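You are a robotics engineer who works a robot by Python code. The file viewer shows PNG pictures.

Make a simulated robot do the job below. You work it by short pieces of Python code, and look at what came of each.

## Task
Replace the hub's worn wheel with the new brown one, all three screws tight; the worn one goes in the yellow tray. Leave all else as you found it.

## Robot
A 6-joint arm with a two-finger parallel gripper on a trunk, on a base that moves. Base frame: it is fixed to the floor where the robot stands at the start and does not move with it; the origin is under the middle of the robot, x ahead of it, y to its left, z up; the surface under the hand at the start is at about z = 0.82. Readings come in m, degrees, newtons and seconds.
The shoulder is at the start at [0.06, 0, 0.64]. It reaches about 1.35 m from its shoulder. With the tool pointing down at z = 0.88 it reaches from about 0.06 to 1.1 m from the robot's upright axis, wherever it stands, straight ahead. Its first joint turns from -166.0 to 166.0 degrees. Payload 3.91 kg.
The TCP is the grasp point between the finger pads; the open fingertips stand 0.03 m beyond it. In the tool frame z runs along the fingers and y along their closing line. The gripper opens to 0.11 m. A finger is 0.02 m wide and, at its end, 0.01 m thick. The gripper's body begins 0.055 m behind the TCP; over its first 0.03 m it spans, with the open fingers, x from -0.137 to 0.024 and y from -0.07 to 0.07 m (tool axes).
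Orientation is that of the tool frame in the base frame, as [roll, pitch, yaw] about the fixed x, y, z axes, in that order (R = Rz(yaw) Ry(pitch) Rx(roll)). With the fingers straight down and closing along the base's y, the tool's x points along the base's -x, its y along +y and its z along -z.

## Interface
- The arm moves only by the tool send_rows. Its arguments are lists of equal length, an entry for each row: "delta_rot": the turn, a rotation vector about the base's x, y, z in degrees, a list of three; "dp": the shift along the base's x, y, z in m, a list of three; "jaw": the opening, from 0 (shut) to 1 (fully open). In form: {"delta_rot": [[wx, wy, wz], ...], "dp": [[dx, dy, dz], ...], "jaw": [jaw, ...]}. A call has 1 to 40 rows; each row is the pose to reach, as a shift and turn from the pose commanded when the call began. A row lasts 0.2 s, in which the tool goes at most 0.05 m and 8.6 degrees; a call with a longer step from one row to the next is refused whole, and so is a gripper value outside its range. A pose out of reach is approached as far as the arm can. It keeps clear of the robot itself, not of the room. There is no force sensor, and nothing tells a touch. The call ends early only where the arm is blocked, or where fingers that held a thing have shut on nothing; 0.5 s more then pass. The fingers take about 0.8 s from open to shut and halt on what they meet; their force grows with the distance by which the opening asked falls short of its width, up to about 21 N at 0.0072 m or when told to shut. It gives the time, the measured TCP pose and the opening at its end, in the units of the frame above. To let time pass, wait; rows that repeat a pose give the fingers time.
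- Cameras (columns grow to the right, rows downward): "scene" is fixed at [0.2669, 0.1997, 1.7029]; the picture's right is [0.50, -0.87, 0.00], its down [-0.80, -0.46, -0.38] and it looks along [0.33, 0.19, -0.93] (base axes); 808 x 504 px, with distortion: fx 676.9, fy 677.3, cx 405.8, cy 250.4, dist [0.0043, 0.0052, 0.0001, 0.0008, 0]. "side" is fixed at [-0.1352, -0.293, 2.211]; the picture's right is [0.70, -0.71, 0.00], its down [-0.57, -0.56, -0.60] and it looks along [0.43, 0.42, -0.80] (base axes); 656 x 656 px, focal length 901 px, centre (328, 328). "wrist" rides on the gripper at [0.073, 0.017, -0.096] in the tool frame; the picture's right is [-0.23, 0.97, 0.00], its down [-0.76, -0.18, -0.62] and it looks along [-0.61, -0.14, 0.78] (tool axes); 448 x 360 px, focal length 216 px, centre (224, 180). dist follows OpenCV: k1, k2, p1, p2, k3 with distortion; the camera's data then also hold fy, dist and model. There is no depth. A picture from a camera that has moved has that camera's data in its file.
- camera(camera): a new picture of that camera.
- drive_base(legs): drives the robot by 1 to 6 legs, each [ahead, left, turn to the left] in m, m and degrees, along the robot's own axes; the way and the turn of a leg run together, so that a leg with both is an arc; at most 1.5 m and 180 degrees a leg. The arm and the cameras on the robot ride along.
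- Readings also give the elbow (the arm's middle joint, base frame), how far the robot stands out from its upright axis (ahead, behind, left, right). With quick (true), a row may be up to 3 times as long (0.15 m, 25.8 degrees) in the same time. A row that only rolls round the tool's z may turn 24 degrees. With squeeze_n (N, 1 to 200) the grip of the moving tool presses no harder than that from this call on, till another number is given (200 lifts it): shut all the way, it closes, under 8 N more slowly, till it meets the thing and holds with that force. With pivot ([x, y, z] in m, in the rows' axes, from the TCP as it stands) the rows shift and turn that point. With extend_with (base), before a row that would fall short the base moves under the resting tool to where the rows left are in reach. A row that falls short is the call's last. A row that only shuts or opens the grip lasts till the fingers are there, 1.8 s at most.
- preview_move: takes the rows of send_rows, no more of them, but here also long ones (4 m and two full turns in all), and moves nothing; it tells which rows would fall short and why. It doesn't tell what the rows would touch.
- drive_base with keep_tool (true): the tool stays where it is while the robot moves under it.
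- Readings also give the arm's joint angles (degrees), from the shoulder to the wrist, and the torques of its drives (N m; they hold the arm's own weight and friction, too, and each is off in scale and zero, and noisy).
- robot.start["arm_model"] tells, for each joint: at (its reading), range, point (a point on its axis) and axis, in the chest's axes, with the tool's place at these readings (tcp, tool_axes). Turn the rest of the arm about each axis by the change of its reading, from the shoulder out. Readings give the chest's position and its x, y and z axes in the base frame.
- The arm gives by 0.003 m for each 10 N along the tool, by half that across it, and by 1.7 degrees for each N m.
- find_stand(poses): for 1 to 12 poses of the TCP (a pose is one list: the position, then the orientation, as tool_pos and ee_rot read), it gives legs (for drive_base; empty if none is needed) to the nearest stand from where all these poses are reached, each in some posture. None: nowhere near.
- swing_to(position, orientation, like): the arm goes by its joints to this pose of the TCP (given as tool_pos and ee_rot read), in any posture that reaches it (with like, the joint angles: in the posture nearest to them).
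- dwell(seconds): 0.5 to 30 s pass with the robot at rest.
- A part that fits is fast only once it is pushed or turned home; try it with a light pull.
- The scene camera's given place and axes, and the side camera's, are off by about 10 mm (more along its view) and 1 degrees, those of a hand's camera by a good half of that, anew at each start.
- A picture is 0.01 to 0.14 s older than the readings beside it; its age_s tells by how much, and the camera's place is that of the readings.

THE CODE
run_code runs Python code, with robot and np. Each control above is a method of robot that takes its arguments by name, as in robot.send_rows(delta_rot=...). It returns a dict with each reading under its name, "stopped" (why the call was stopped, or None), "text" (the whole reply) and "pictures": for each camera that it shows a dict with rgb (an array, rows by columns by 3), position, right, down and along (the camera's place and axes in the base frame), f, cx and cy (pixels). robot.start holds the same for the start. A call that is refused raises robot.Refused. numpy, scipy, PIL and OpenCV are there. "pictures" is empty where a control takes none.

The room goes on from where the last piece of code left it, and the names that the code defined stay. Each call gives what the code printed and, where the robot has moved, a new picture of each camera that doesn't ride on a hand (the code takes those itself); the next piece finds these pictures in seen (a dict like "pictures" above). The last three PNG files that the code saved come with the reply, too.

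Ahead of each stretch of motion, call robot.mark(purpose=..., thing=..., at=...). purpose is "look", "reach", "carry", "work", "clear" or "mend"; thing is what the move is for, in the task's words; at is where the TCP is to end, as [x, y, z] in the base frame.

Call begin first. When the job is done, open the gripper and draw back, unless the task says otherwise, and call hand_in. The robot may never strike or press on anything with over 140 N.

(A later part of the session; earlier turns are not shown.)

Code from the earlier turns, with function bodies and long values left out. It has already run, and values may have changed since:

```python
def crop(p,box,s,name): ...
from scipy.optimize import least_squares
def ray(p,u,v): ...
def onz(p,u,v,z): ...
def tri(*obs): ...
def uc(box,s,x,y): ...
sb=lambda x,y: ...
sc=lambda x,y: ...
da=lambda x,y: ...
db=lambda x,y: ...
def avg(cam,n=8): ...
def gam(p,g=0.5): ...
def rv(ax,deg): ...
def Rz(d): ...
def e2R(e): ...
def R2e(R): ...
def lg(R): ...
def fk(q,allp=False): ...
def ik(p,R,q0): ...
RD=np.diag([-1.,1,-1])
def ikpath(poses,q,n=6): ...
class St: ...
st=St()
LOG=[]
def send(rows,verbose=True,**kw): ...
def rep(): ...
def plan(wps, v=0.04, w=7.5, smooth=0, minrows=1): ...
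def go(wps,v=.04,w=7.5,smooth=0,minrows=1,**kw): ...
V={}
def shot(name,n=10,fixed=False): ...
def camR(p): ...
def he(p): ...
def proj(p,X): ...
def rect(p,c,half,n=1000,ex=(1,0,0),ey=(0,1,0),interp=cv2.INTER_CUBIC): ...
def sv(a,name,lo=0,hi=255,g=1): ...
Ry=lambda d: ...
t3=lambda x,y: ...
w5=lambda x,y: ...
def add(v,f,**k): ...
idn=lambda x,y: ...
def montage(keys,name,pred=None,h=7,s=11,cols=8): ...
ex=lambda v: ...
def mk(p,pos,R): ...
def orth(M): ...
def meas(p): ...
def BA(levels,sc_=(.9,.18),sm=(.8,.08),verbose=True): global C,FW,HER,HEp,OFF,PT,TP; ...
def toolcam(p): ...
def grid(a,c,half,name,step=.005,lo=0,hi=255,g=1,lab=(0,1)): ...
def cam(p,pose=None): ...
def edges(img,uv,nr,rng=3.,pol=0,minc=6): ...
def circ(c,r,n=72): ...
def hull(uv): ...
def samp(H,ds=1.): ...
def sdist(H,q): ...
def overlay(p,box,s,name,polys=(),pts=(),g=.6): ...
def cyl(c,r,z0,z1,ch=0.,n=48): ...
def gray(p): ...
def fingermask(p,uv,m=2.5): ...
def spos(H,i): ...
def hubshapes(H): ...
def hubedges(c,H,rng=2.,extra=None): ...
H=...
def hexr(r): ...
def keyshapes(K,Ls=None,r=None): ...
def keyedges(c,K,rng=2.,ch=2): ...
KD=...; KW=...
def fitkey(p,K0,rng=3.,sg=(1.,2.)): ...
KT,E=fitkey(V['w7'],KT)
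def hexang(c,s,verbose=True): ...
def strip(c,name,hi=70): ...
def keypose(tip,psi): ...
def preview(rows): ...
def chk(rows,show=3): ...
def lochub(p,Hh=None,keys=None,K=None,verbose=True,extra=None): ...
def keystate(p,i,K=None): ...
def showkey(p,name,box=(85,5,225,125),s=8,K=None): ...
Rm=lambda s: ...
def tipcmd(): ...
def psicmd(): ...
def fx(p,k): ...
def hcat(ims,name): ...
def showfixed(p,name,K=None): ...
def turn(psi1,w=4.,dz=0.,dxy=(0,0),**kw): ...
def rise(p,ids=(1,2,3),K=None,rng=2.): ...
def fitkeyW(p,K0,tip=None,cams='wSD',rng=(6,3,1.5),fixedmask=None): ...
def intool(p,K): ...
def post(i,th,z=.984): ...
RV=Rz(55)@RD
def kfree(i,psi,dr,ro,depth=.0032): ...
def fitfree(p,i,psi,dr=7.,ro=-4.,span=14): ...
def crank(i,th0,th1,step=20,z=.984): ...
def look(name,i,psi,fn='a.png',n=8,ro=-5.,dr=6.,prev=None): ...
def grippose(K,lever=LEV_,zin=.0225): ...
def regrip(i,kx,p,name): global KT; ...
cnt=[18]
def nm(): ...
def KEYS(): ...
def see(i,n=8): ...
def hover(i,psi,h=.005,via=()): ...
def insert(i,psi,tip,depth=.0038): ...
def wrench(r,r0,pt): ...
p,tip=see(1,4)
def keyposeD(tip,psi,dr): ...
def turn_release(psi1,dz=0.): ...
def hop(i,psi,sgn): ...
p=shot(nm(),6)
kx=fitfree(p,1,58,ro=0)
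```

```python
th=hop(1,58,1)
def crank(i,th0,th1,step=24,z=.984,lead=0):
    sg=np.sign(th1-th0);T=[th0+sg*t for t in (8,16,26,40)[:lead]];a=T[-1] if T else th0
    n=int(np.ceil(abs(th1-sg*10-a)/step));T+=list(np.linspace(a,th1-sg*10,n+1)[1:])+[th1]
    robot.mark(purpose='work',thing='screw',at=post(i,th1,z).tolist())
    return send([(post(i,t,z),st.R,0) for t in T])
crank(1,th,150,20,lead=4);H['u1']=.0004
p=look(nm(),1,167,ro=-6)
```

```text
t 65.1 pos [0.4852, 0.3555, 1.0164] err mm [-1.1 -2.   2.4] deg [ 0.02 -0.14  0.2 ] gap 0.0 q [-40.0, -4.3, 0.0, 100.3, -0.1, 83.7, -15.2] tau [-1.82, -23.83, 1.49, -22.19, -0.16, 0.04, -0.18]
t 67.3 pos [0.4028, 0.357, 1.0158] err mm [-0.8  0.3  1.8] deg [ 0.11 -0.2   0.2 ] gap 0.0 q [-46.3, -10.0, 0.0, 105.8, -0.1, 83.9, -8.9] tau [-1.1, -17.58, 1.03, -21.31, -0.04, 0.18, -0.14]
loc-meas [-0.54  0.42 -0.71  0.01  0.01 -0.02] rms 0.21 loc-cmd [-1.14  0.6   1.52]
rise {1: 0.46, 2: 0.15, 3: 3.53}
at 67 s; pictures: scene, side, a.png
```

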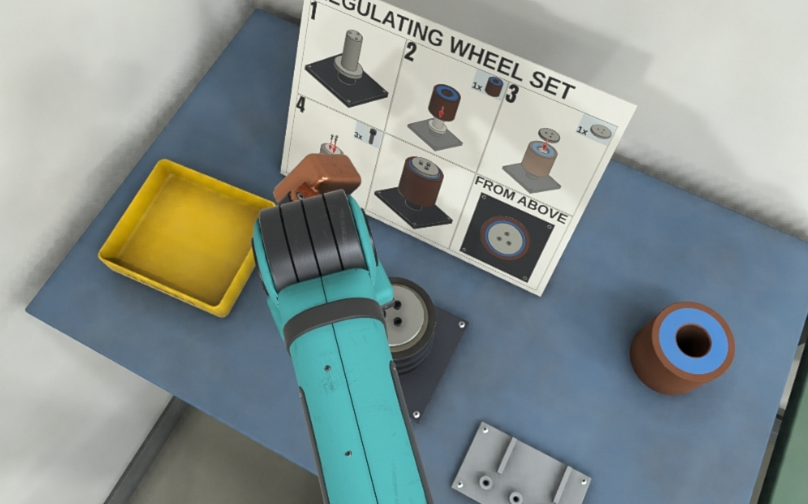

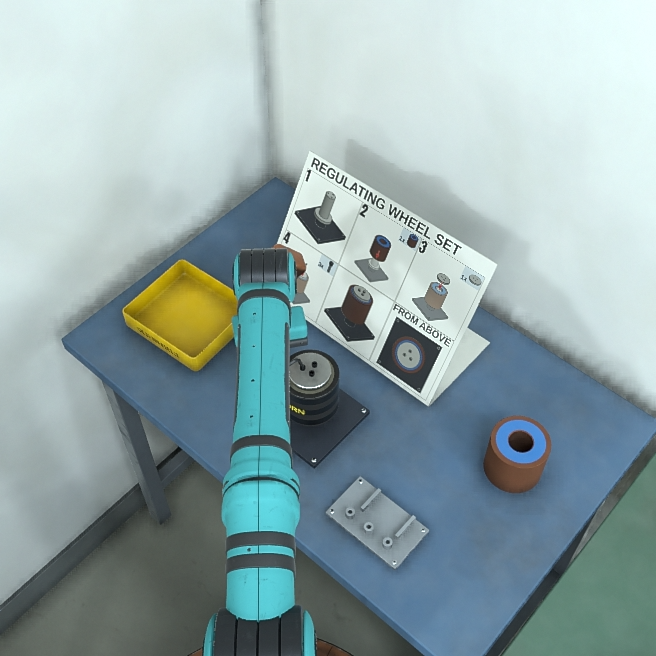

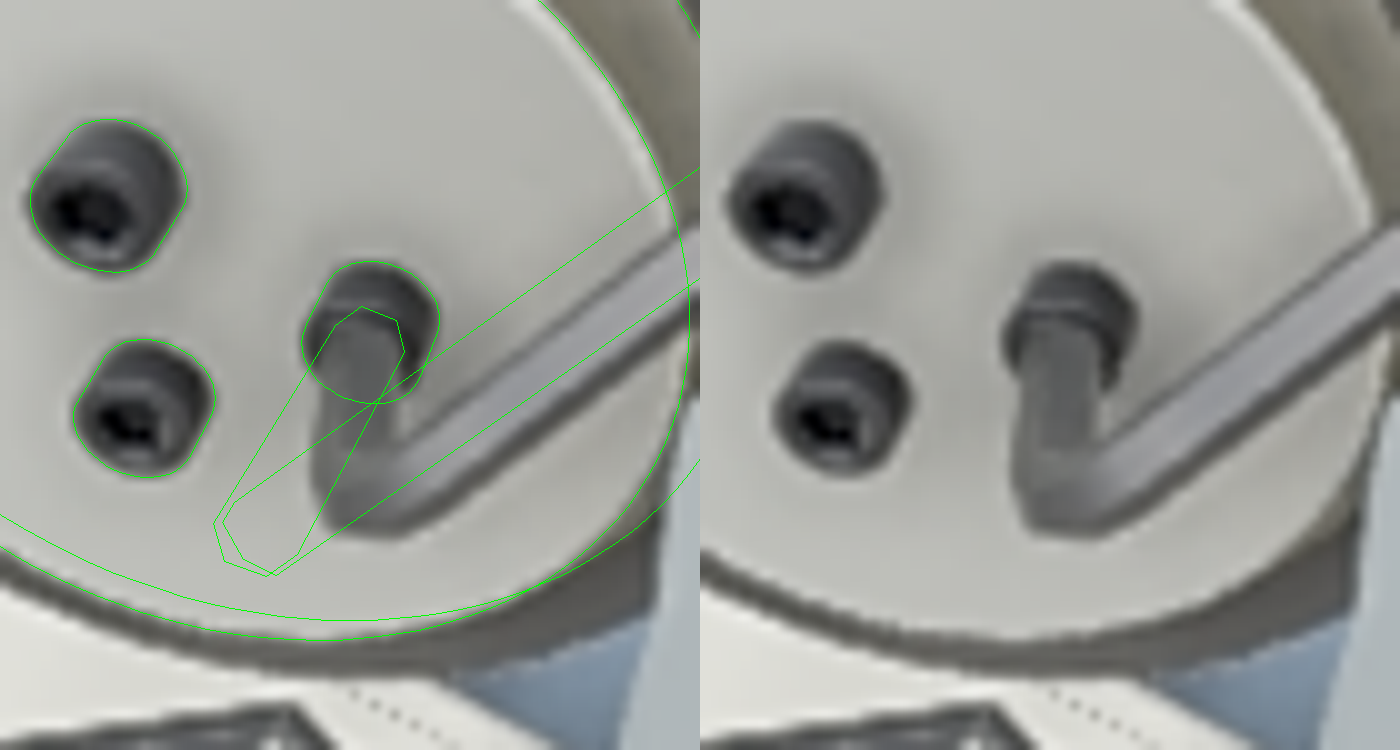

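```python
H['u3']=.0034
crank(1,150,402+1080,34);H['u1']=.0034
def overkey(i,psi,ro,sgn=1):
    p=shot(nm(),6);lochub(p,K=intool(p,kfree(i,psi,7,ro)),keys=KEYS());kx=fitfree(p,i,psi,ro=ro,span=25);return p,kx
p,kx=overkey(1,58,0);showkey(p,'a.png',box=(110,0,310,170),s=6,K=intool(p,kfree(1,*kx)))
```

```text
t 75.9 pos [0.4816, 0.3618, 1.0147] err mm [ 0.7 -3.1  0.7] deg [0.06 0.08 0.2 ] gap 0.0 q [-40.8, -4.1, 0.0, 100.2, 0.1, 83.8, -14.4] tau [-2.06, -23.26, 0.91, -21.8, 0.0, -0.04, -0.16]
loc-meas [-1.01  0.4   0.79  0.03 -0.01 -0.01] rms 0.36 loc-cmd [ 0.13 -2.05  1.6 ]
free key psi,droop,roll [62.5  7.  -0.9] score -60 n [0, 2]
at 76 s; pictures: scene, side, a.png
```

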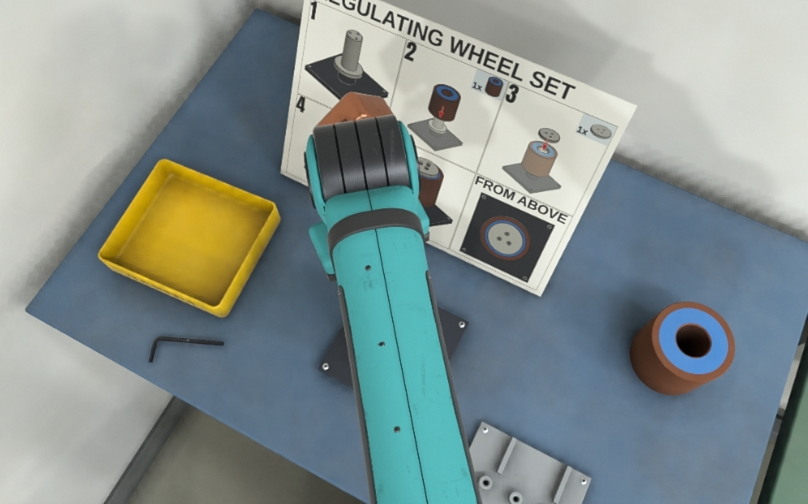

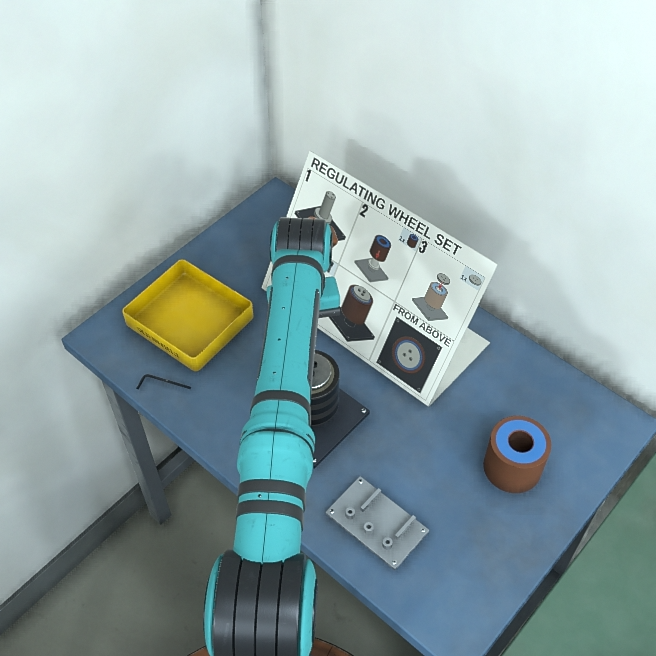

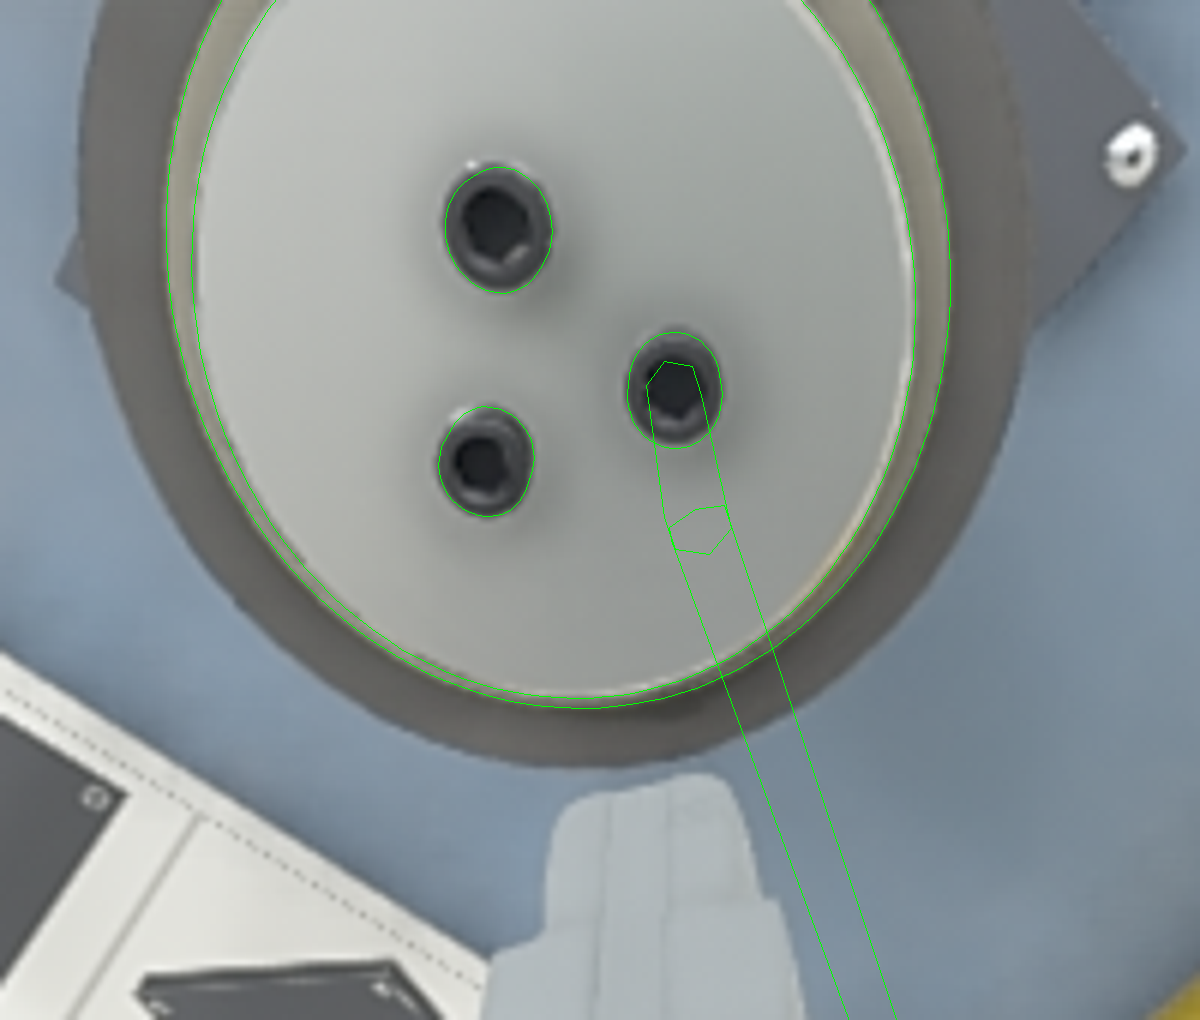

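```python
p['scene']=avg('scene',2);p['side']=avg('side',2)
for n,a,b in(('tip',(151,361),(138,388)),('end',(223,343),(190,387))): print(n,tri((fx(p,'S'),*a),(fx(p,'D'),*b)),onz(fx(p,'S'),*a,.8245))
t_=onz(fx(p,'S'),151,361,.8245);e_=onz(fx(p,'S'),223,343.5,.8245);b_=onz(fx(p,'S'),165,339,.8245)
x=(e_-b_)/np.linalg.norm(e_-b_);z=np.cross([0,0,1],x);KF=(t_,np.array([x,np.cross(z,x),z]).T)
def fitflat(cs,KF,rngs=(3,2,1.5)):
    for r in rngs:
        EE=[keyedges(c,KF,r) for c in cs]
        def f(x):
            sh=keyshapes((KF[0]+x[:3]*1e-3,Rz(x[3])@KF[1]))
            return np.concatenate([sdist(hull(proj(c,sh[k])),q) for c,E in zip(cs,EE) for k,q in E.items()]+[[x[2]*.05]])
        s=least_squares(f,np.zeros(4),loss='soft_l1',f_scale=.3);x=s.x;KF=(KF[0]+x[:3]*1e-3,Rz(x[3])@KF[1])
    print(KF[0],'dir',np.degrees(np.arctan2(KF[1][1,0],KF[1][0,0])),np.std(s.fun));return KF
KF=fitflat([fx(p,'S'),fx(p,'D')],KF);print(KF[1])
c=[.33,.56,.8245];grid(rect(fx(p,'S'),c,.1,1000),c,.1,'a.png',step=.01)
overlay(fx(p,'S'),(140,320,235,370),12,'b.png',[hull(proj(fx(p,'S'),X)) for X in keyshapes(KF).values()])
print(rise(p,rng=3))
for n,a,b in(('tray1',(222,316.5),(199,369)),('tray2',(100,254),(123,310)),('tray3',(164,159),(185,261)),('tray4',(277,206),(252,303))): print(n,tri((fx(p,'S'),*a),(fx(p,'D'),*b)))
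```

```text
tip (array([0.2703, 0.5917, 0.8225]), [0.0002, 0.0002]) [0.2702 0.591  0.8245]
end (array([0.3382, 0.523 , 0.8249]), [0.0003, 0.0003]) [0.3384 0.5228 0.8245]
[0.269  0.5927 0.8221] dir -64.65971843690214 0.21626034733073213
[[ 0.428   0.      0.9038]
 [-0.9038  0.      0.428 ]
 [ 0.     -1.      0.    ]]
{1: np.float64(1.8), 2: np.float64(0.51), 3: np.float64(3.22)}
tray1 (array([0.3684, 0.5369, 0.839 ]), [0.004, 0.004])
tray2 (array([0.3512, 0.7297, 0.858 ]), [0.0005, 0.0005])
tray3 (array([0.5147, 0.7452, 0.8562]), [0.0022, 0.0022])
tray4 (array([0.5276, 0.5553, 0.8748]), [0.0008, 0.0008])
at 76 s; pictures: a.png, b.png
```

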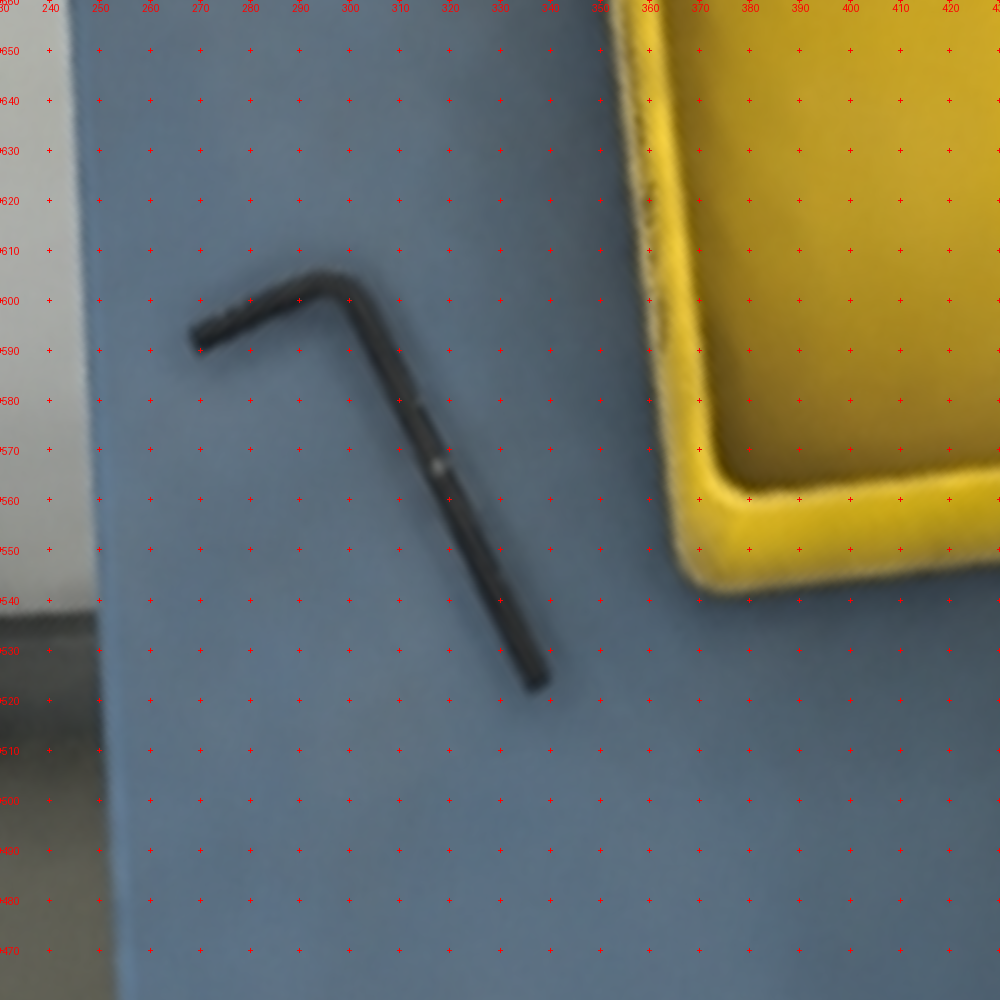

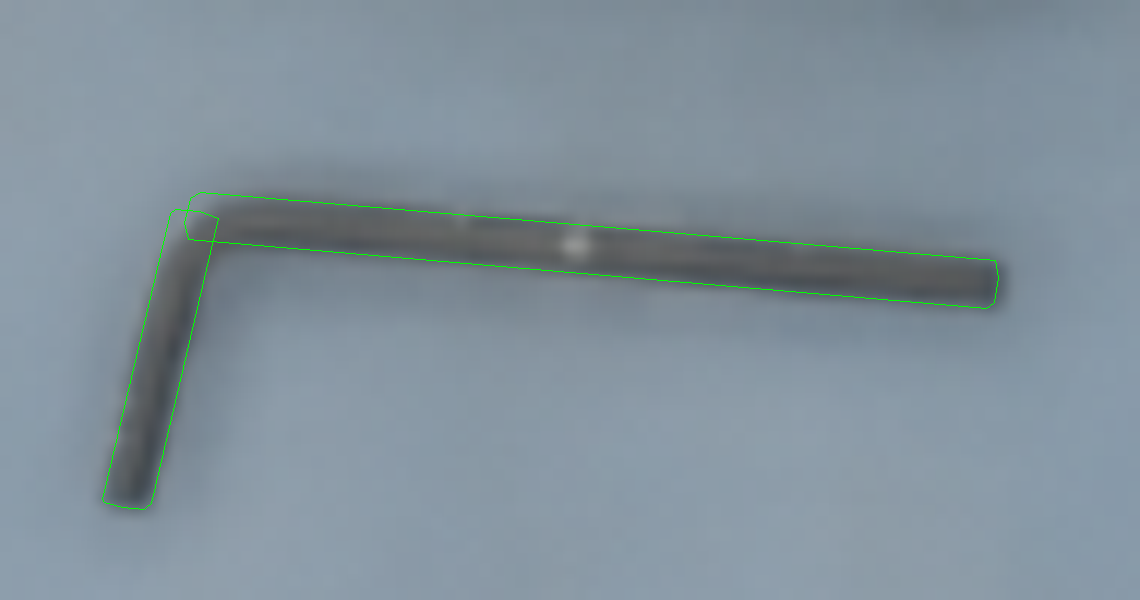

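```python
H['u1']=.0013
G=KF[0]+KF[1]@[.052,0,KD[0]];Rg=Rz(-64.7)@RD;print(G)
robot.mark(purpose='mend',thing='hex key',at=[G[0],G[1],.851])
rows=plan([(st.p+[-.02,.03,.02],Rz(42)@RD,0),([G[0]+.01,G[1]-.01,1.0],Rz(-40)@RD,.2),([G[0],G[1],.885],Rg,.2)],smooth=1.5);rows.append((np.array([G[0],G[1],.872]),Rg,.2))
if chk(rows): send(rows)
p=shot(nm(),8,True)
KF2=fitflat([cam(p)],KF,(8,4,1.5));a,B=meas(p);print('grip pt in tool',B.T@(KF2[0]+KF2[1]@[.052,0,KD[0]]-a))
KF3=fitflat([cam(p),fx(V['k27'],'S'),fx(V['k27'],'D')],KF2,(3,3))
overlay(p,(110,10,310,190),6,'a.png',[hull(proj(cam(p),X)) for X in keyshapes(KF2).values()]);print(cnt)
```

```text
[0.3211 0.5598 0.8221]
rows 17 min [-65.  -3.   0.  97.   0.  69.  -4.] max [-43.   4.   0. 107.   0.  85. 130.] ok True
t 79.8 pos [0.3206, 0.5573, 0.8713] err mm [-0.5 -2.5 -0.7] deg [-0.36  0.05  0.1 ] gap 0.0211 q [-65.1, 3.8, 0.0, 106.8, -0.2, 69.6, 129.7] tau [-1.95, -31.36, 1.18, -19.87, -0.09, 0.24, -0.21]
[0.2705 0.594  0.8229] dir -64.73909381211334 0.10248254916573904
grip pt in tool [0.0023 0.0034 0.0492]
[0.2702 0.5936 0.8196] dir -64.80266035437266 0.412646460919042
[28]
at 80 s; pictures: scene, side, a.png
```

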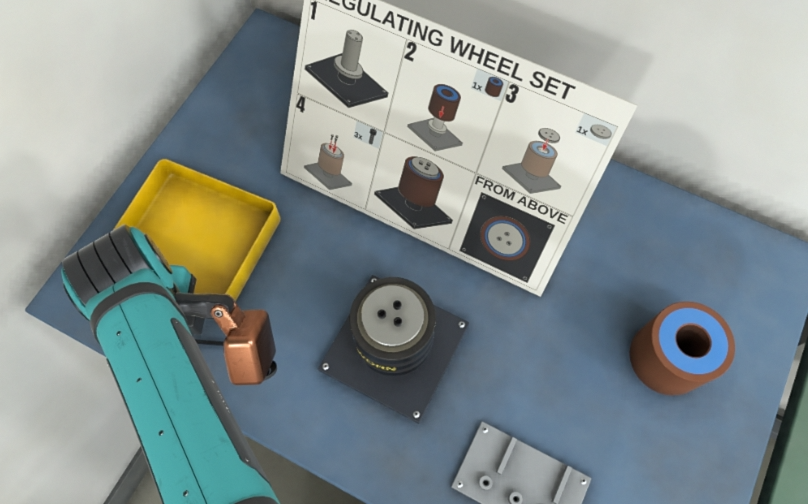

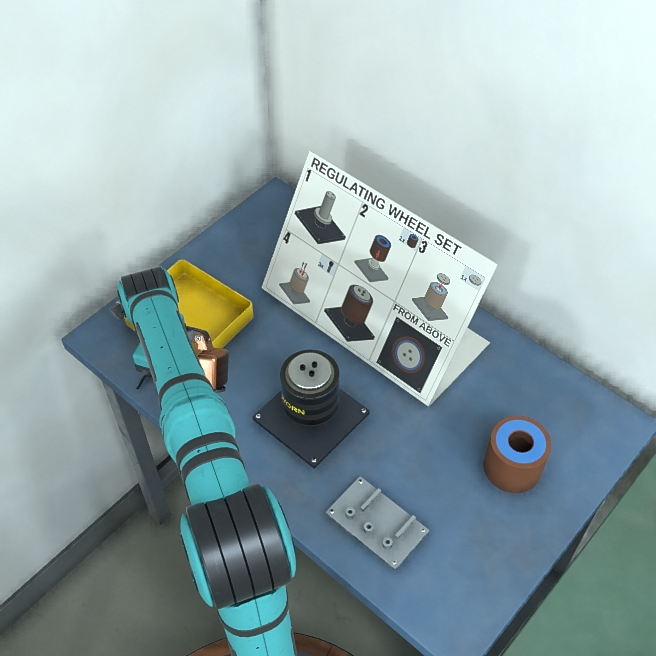

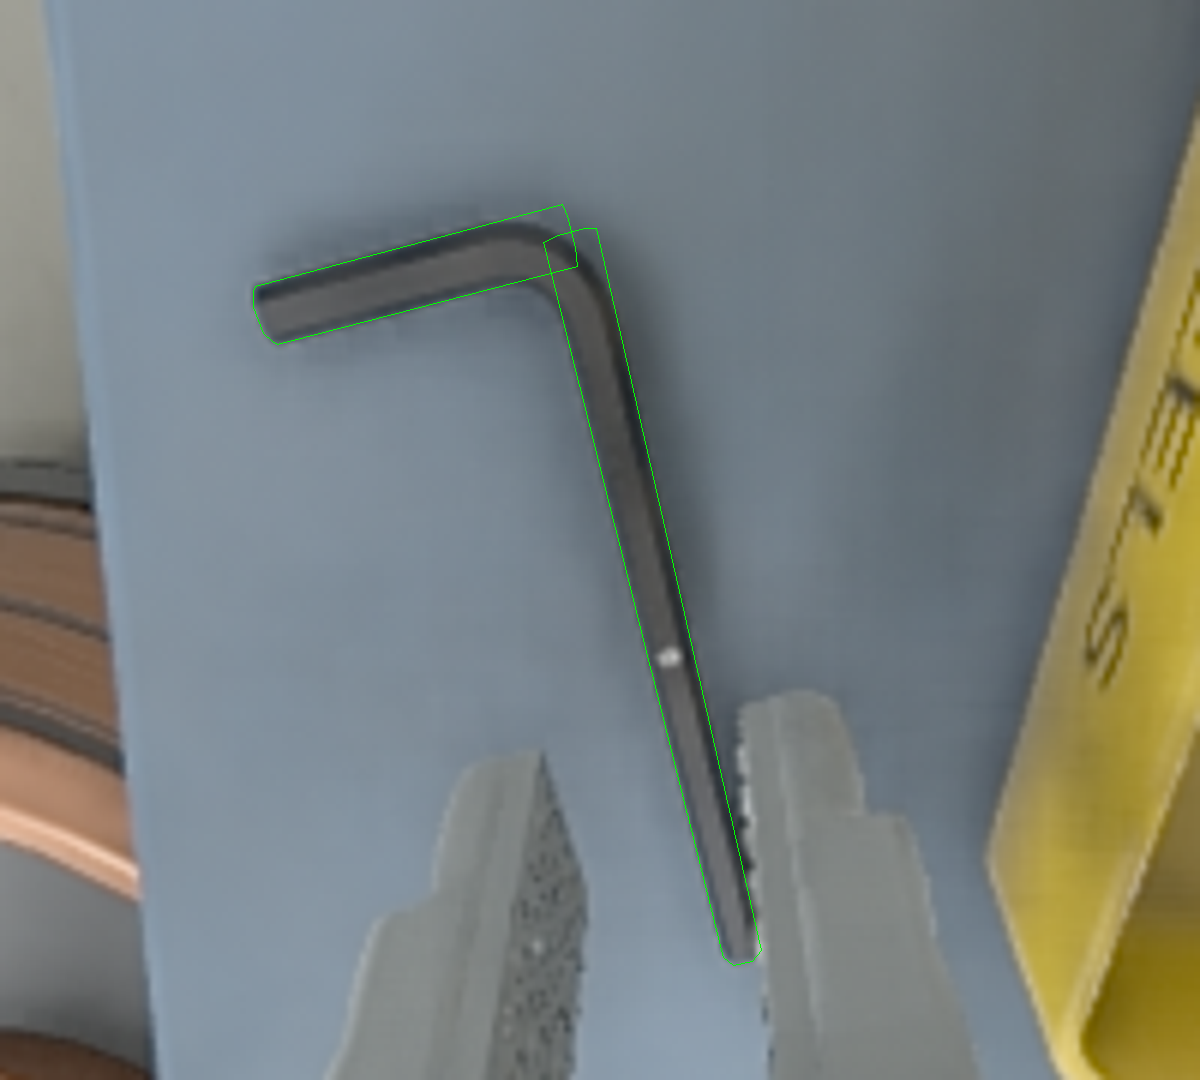

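```python
d=st.R@np.array([0,.0034,.0207])
go([(st.p+d*[1,1,.6],None,.15),(st.p+d,None,.13)],v=.006)
p=shot(nm(),8);print(wrench(LOG[-1][2],LOG[-2][2],st.p))
KF2=fitflat([cam(p)],KF2,(4,3,1.5));a,B=meas(p);print('grip pt in tool',B.T@(KF2[0]+KF2[1]@[.052,0,KD[0]]-a))
overlay(p,(110,10,310,190),6,'a.png',[hull(proj(cam(p),X)) for X in keyshapes(KF2).values()])
```

```text
t 81.3 pos [0.3219, 0.5606, 0.8512] err mm [-2.2 -0.7 -0.1] deg [-0.1  -0.49  0.2 ] gap 0.0159 q [-65.1, 4.5, 0.0, 108.2, -0.5, 67.1, 129.8] tau [-2.16, -32.46, 1.44, -20.4, -0.13, 0.24, -0.16]
[-0.0516  0.1332 -1.251 ]
[0.2704 0.5944 0.8233] dir -64.75526965782628 0.11144987639612731
grip pt in tool [0.001  0.0005 0.0279]
at 81 s; pictures: scene, side, a.png
```

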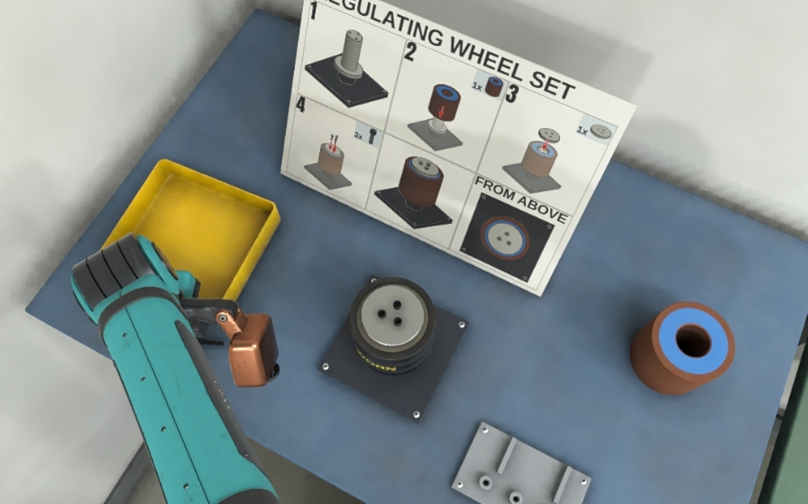

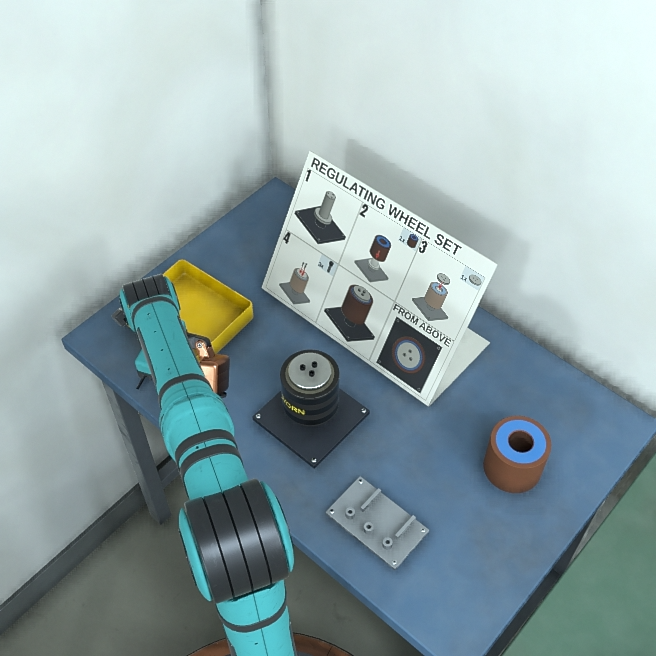

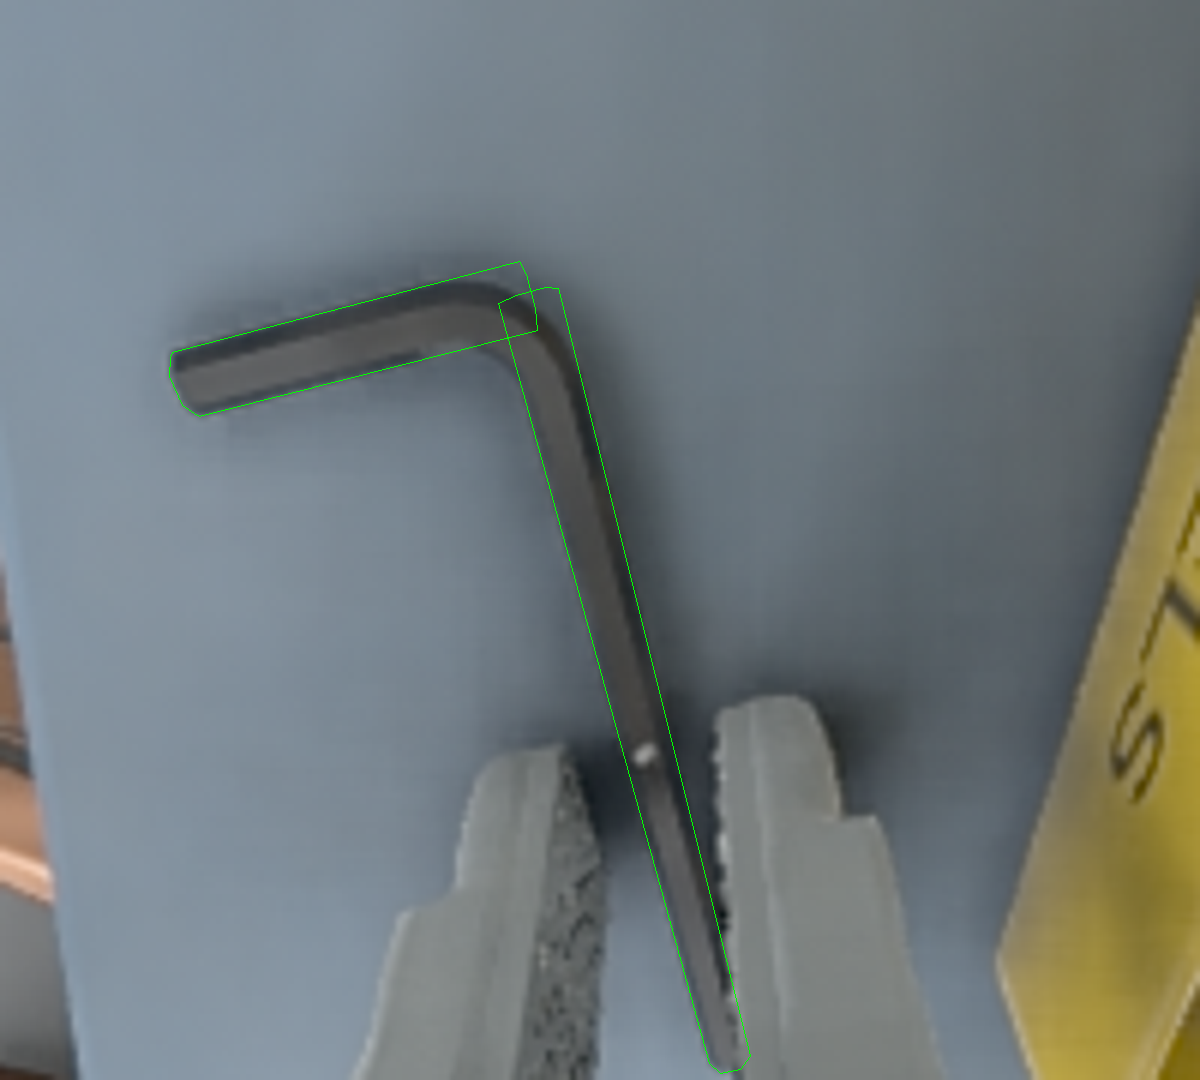

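```python
pp=st.p+st.R@np.array([0,.0003,.0007]);send([(pp,st.R,.13),(pp,st.R,0)]);print(wrench(LOG[-1][2],LOG[-2][2],st.p))
go([(st.p+[0,0,.025],None,0)],v=.008)
p=shot(nm(),8,True);K0=intool(V['k29'],KF2);KT,E=fitkey(p,K0,5,(1.,10.));print(KT)
overlay(p,(110,10,310,190),6,'a.png',[hull(proj(toolcam(p),X)) for X in keyshapes(KT).values()])
```

```text
t 82.3 pos [0.323, 0.5593, 0.8498] err mm [-1.4 -2.1 -0.8] deg [-0.14 -0.4   0.2 ] gap 0.0049 q [-65.1, 4.5, 0.0, 108.2, -0.5, 67.1, 129.7] tau [-1.32, -32.55, 1.3, -20.76, -0.11, 0.34, -0.09]
[ 0.0007  0.4461 -0.7125]
t 83.6 pos [0.3222, 0.5593, 0.8763] err mm [-2.2 -2.1  0.7] deg [-0.14 -0.4   0.2 ] gap 0.0049 q [-65.1, 3.8, 0.0, 106.3, -0.5, 69.7, 129.8] tau [-0.25, -32.07, 1.42, -21.23, -0.04, 0.48, -0.22]
key fit [ 0.3699 -0.173  -0.3889  0.1258  0.2817 -0.173 ] rms 0.12 tip [ 0.0534 -0.0325  0.0268] grip [0.0004 0.0004 0.0276]
(array([ 0.0534, -0.0325,  0.0268]), array([[-1.    ,  0.0092, -0.0019],
       [-0.002 , -0.0086,  1.    ],
       [ 0.0092,  0.9999,  0.0086]]))
at 84 s; pictures: scene, side, a.png
```

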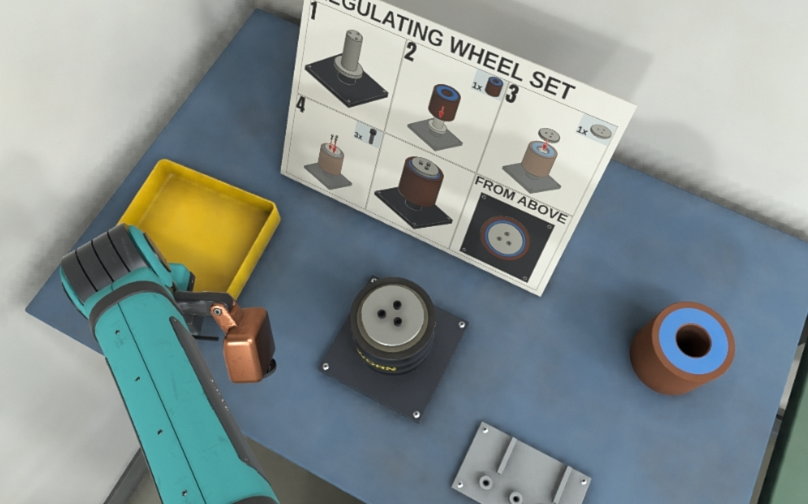

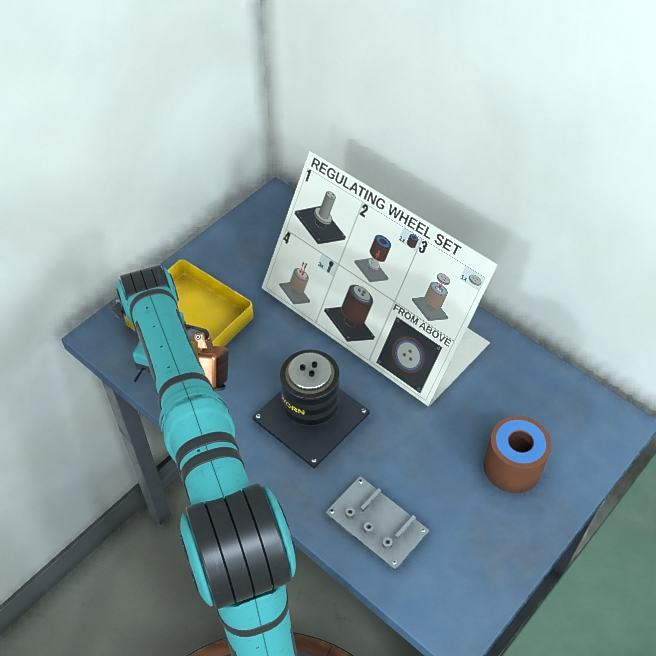

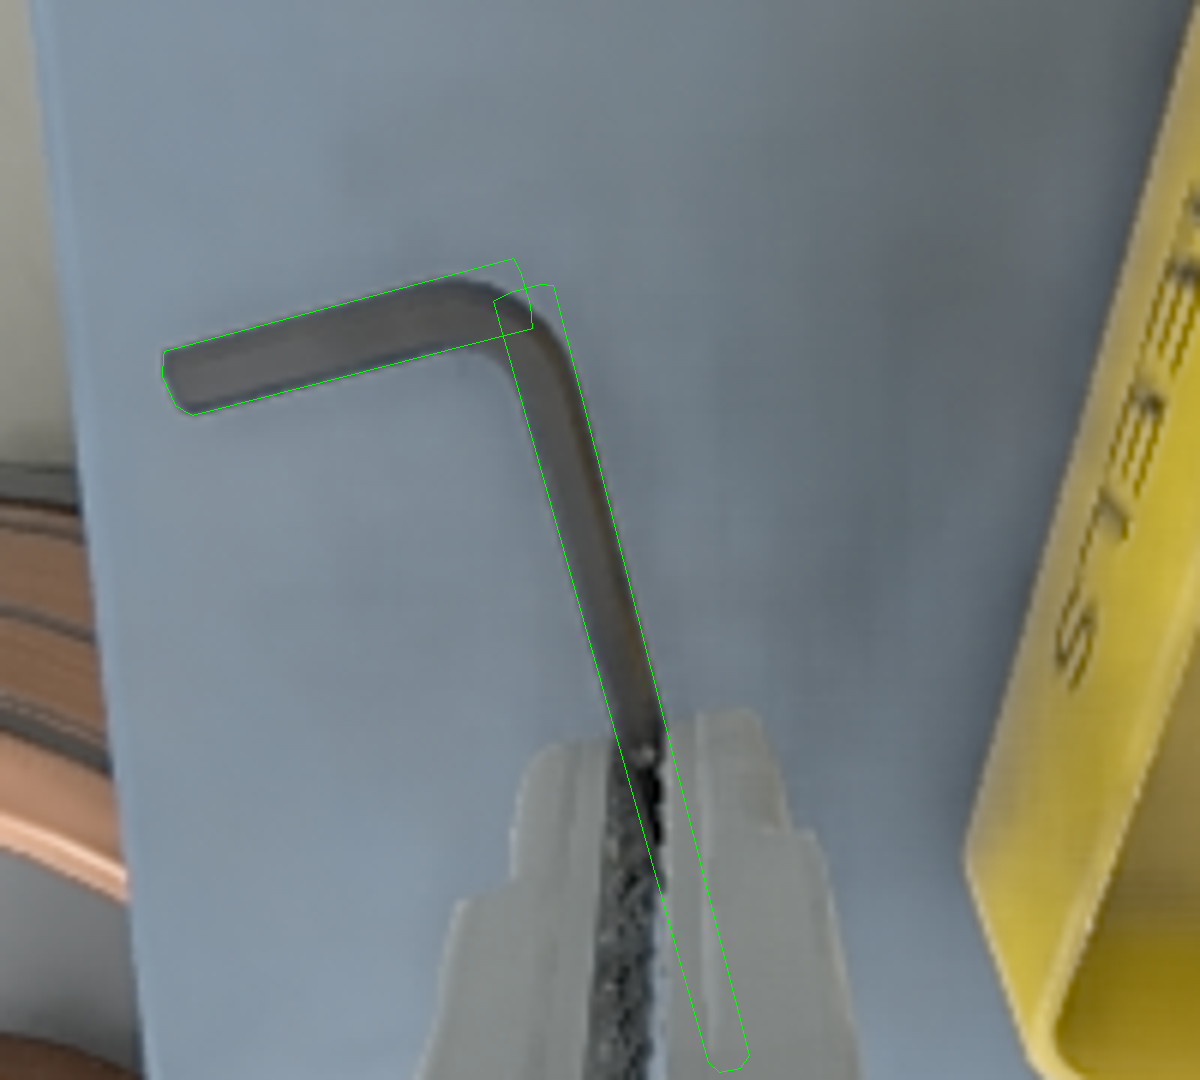

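```python
KW0=(np.array([.4225,.0563,.8428]),KW[1])
Rr=KW0[1]@KT[1].T;pr=KW0[0]-Rr@KT[0];print(pr,R2e(Rr))
robot.mark(purpose='mend',thing='hex key',at=pr.tolist())
rows=plan([([.34,.48,1.02],Rz(-30)@RD,0),([.37,.22,1.03],Rz(55)@RD,0),(pr+[0,.01,.06],Rz(88)@RD,0),(pr+[0,0,.022],Rr,0)],smooth=1.5);rows.append((pr+[0,0,.012],Rr,0))
if chk(rows): send(rows)
p=shot(nm(),8);KT,E=fitkey(p,KT,3,(1.,5.))
def standshapes():
    return {k:circ(PT[k],.0079,48) for k in('o1','o2','o3')}
c=[.39,.10,.8411];grid(rect(cam(p),c,.06,1200),c,.06,'a.png',g=.7)
a,B=meas(p);print((a-st.p)*1e3,(a+B@KT[0]-KW0[0])*1e3,[PT[k] for k in('o2','o3')])
```

```text
[0.3874 0.1077 0.8704] [179.5054   0.5274 -86.9321]
rows 23 min [-64. -24.   0. 101.   0.  73. -75.] max [-18.   2.   0. 130.   1.  87. 121.] ok True
t 89.3 pos [0.3875, 0.1046, 0.8829] err mm [ 0.1 -3.1  0.5] deg [-0.23  0.09  0.03] gap 0.0049 q [-17.7, -23.4, 0.0, 130.2, 0.6, 73.7, -75.5] tau [-1.96, -1.31, 1.24, -21.59, 0.09, 0.09, -0.14]
key fit [-0.1922  0.0799 -0.5714 -0.9672  0.1827  0.0528] rms 0.16 tip [ 0.0532 -0.0324  0.0266] grip [-0.0002  0.0004  0.027 ]
[-0.2204 -2.5698  0.6119] [-0.367  -2.5165 12.9672] [array([0.3601, 0.0973, 0.8411]), array([0.3622, 0.0574, 0.8411])]
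at 89 s; pictures: scene, side, a.png
```

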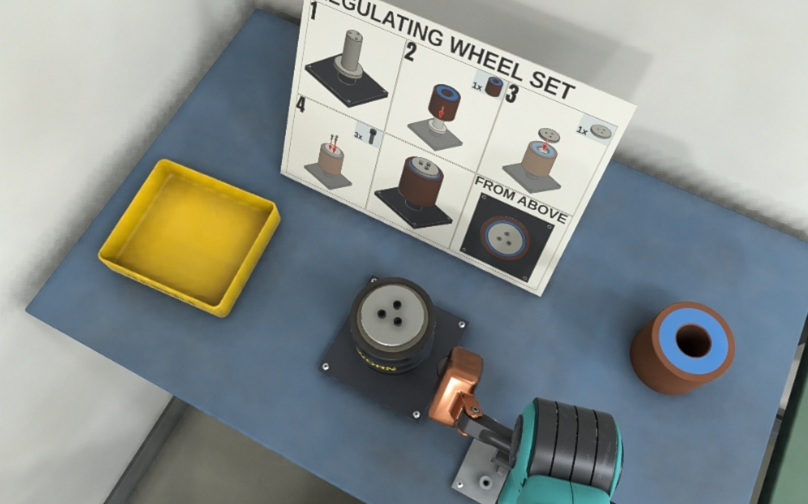

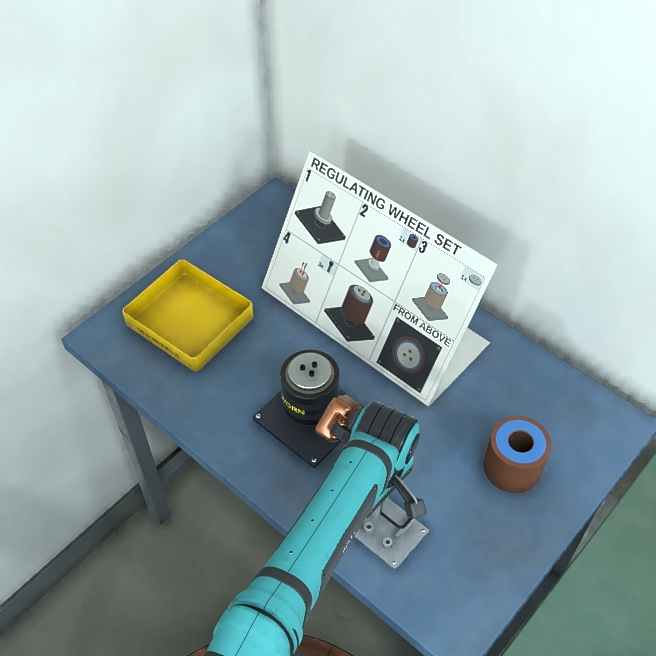

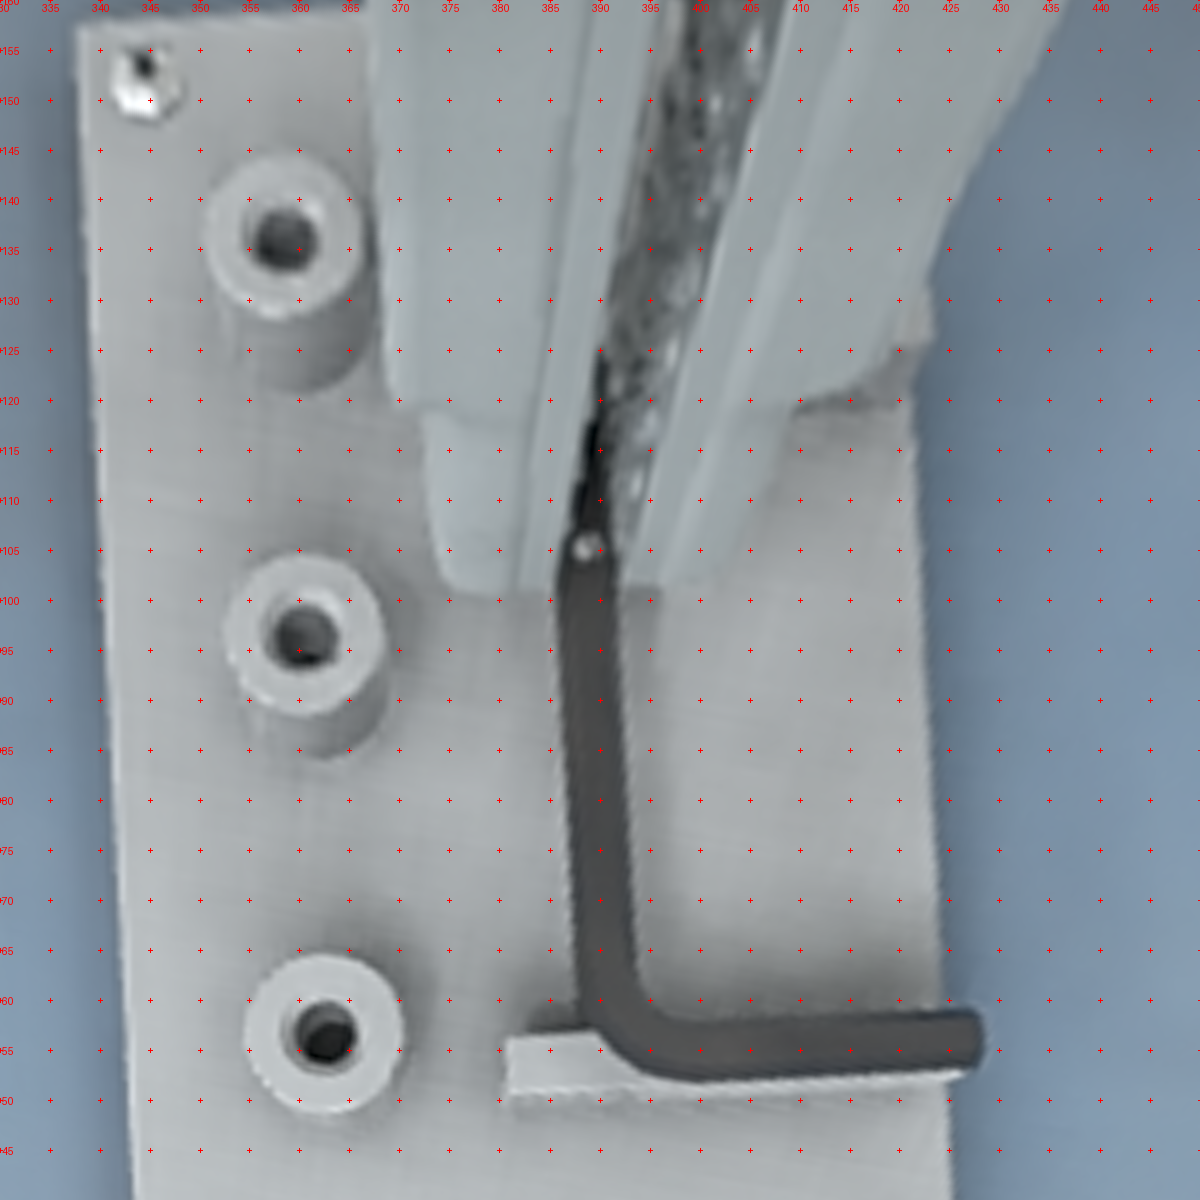

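```python
def locstand(p,K=None):
    a0,B0=meas(p);x=np.zeros(6);un=lambda x:(a0+x[:3]*1e-3,ex(x[3:])@B0);sh=standshapes()
    sh['plate']=np.array([PT[k]-[0,0,dz] for k in('kc1','kc2','kc3','kc4') for dz in(0,)])
    xt=[hull(proj(toolcam(p),X)) for X in keyshapes(K).values()] if K else []
    for r in(3,1.5,1.2):
        c=cam(p,un(x));E={}
        for k,X in sh.items():
            uv,nr=samp(hull(proj(c,X)),1 if k!='plate' else 4);ok=fingermask(p,uv)
            for e in xt: ok&=sdist(e,uv)>3
            q,o=edges(gray(p),uv,nr,r,-1,8);E[k]=q[ok&o]
        def f(x): c=cam(p,un(x));return np.concatenate([sdist(hull(proj(c,sh[k])),q)/(.7 if k!='plate' else 1.5) for k,q in E.items()]+[x[:3]/.8,x[3:]/.1])
        s=least_squares(f,x,loss='soft_l1',f_scale=.5);x=s.x
    p['loc']=un(x);print('stand loc-meas',x.round(2),'rms',round(np.std(s.fun)*.7,2),'loc-cmd',((p['loc'][0]-p['cp'])*1e3).round(2));return p['loc']
for k in('w5','w6'): locstand(V[k])
a,B=V['w6']['loc'];KT1=(np.array([.0576,-.0291,.0419]),orth(np.array([[-1,-.0019,.0052],[.0037,.4768,.879],[-.0041,.879,-.4768]])));print('rest tip',a+B@KT1[0],a+B@[0,0,.0259])
a,B=locstand(p,KT);e=KW0[0]-(a+B@KT[0]);print(e*1e3)
go([(st.p+e+[0,0,.004],None,0),(st.p+e,None,0)],v=.003)
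p=shot(nm(),8);a,B=locstand(p,KT);print((a+B@KT[0]-KW0[0])*1e3,wrench(LOG[-1][2],LOG[-2][2],st.p));crop(p,(100,0,348,220),4,'a.png')
```

```text
stand loc-meas [ 0.21 -0.24 -1.17  0.17  0.11 -0.02] rms 0.23 loc-cmd [-1.84 -1.77  1.38]
stand loc-meas [-0.18 -0.69 -0.86  0.29  0.09  0.  ] rms 0.28 loc-cmd [-2.55 -2.05  2.07]
rest tip [0.4222 0.056  0.8417] [0.3863 0.1119 0.8415]
stand loc-meas [-0.22  0.91 -0.38  0.02 -0.04 -0.02] rms 0.22 loc-cmd [-0.44 -1.66  0.24]
[  0.5881   1.6125 -12.5954]
t 90.7 pos [0.3865, 0.1076, 0.8707] err mm [-1.5 -1.7  0.9] deg [-0.23  0.09  0.03] gap 0.0049 q [-17.9, -23.1, 0.0, 131.2, 0.6, 72.3, -75.3] tau [-1.95, -1.56, 1.62, -21.35, 0.09, 0.19, -0.16]
stand loc-meas [ 0.1  -0.46 -0.31 -0.01 -0.07 -0.04] rms 0.23 loc-cmd [-0.9  -1.55  1.17]
[-0.4428  0.1176  0.934 ] [0.4846 0.1523 0.0831]
at 91 s; pictures: scene, side, a.png
```

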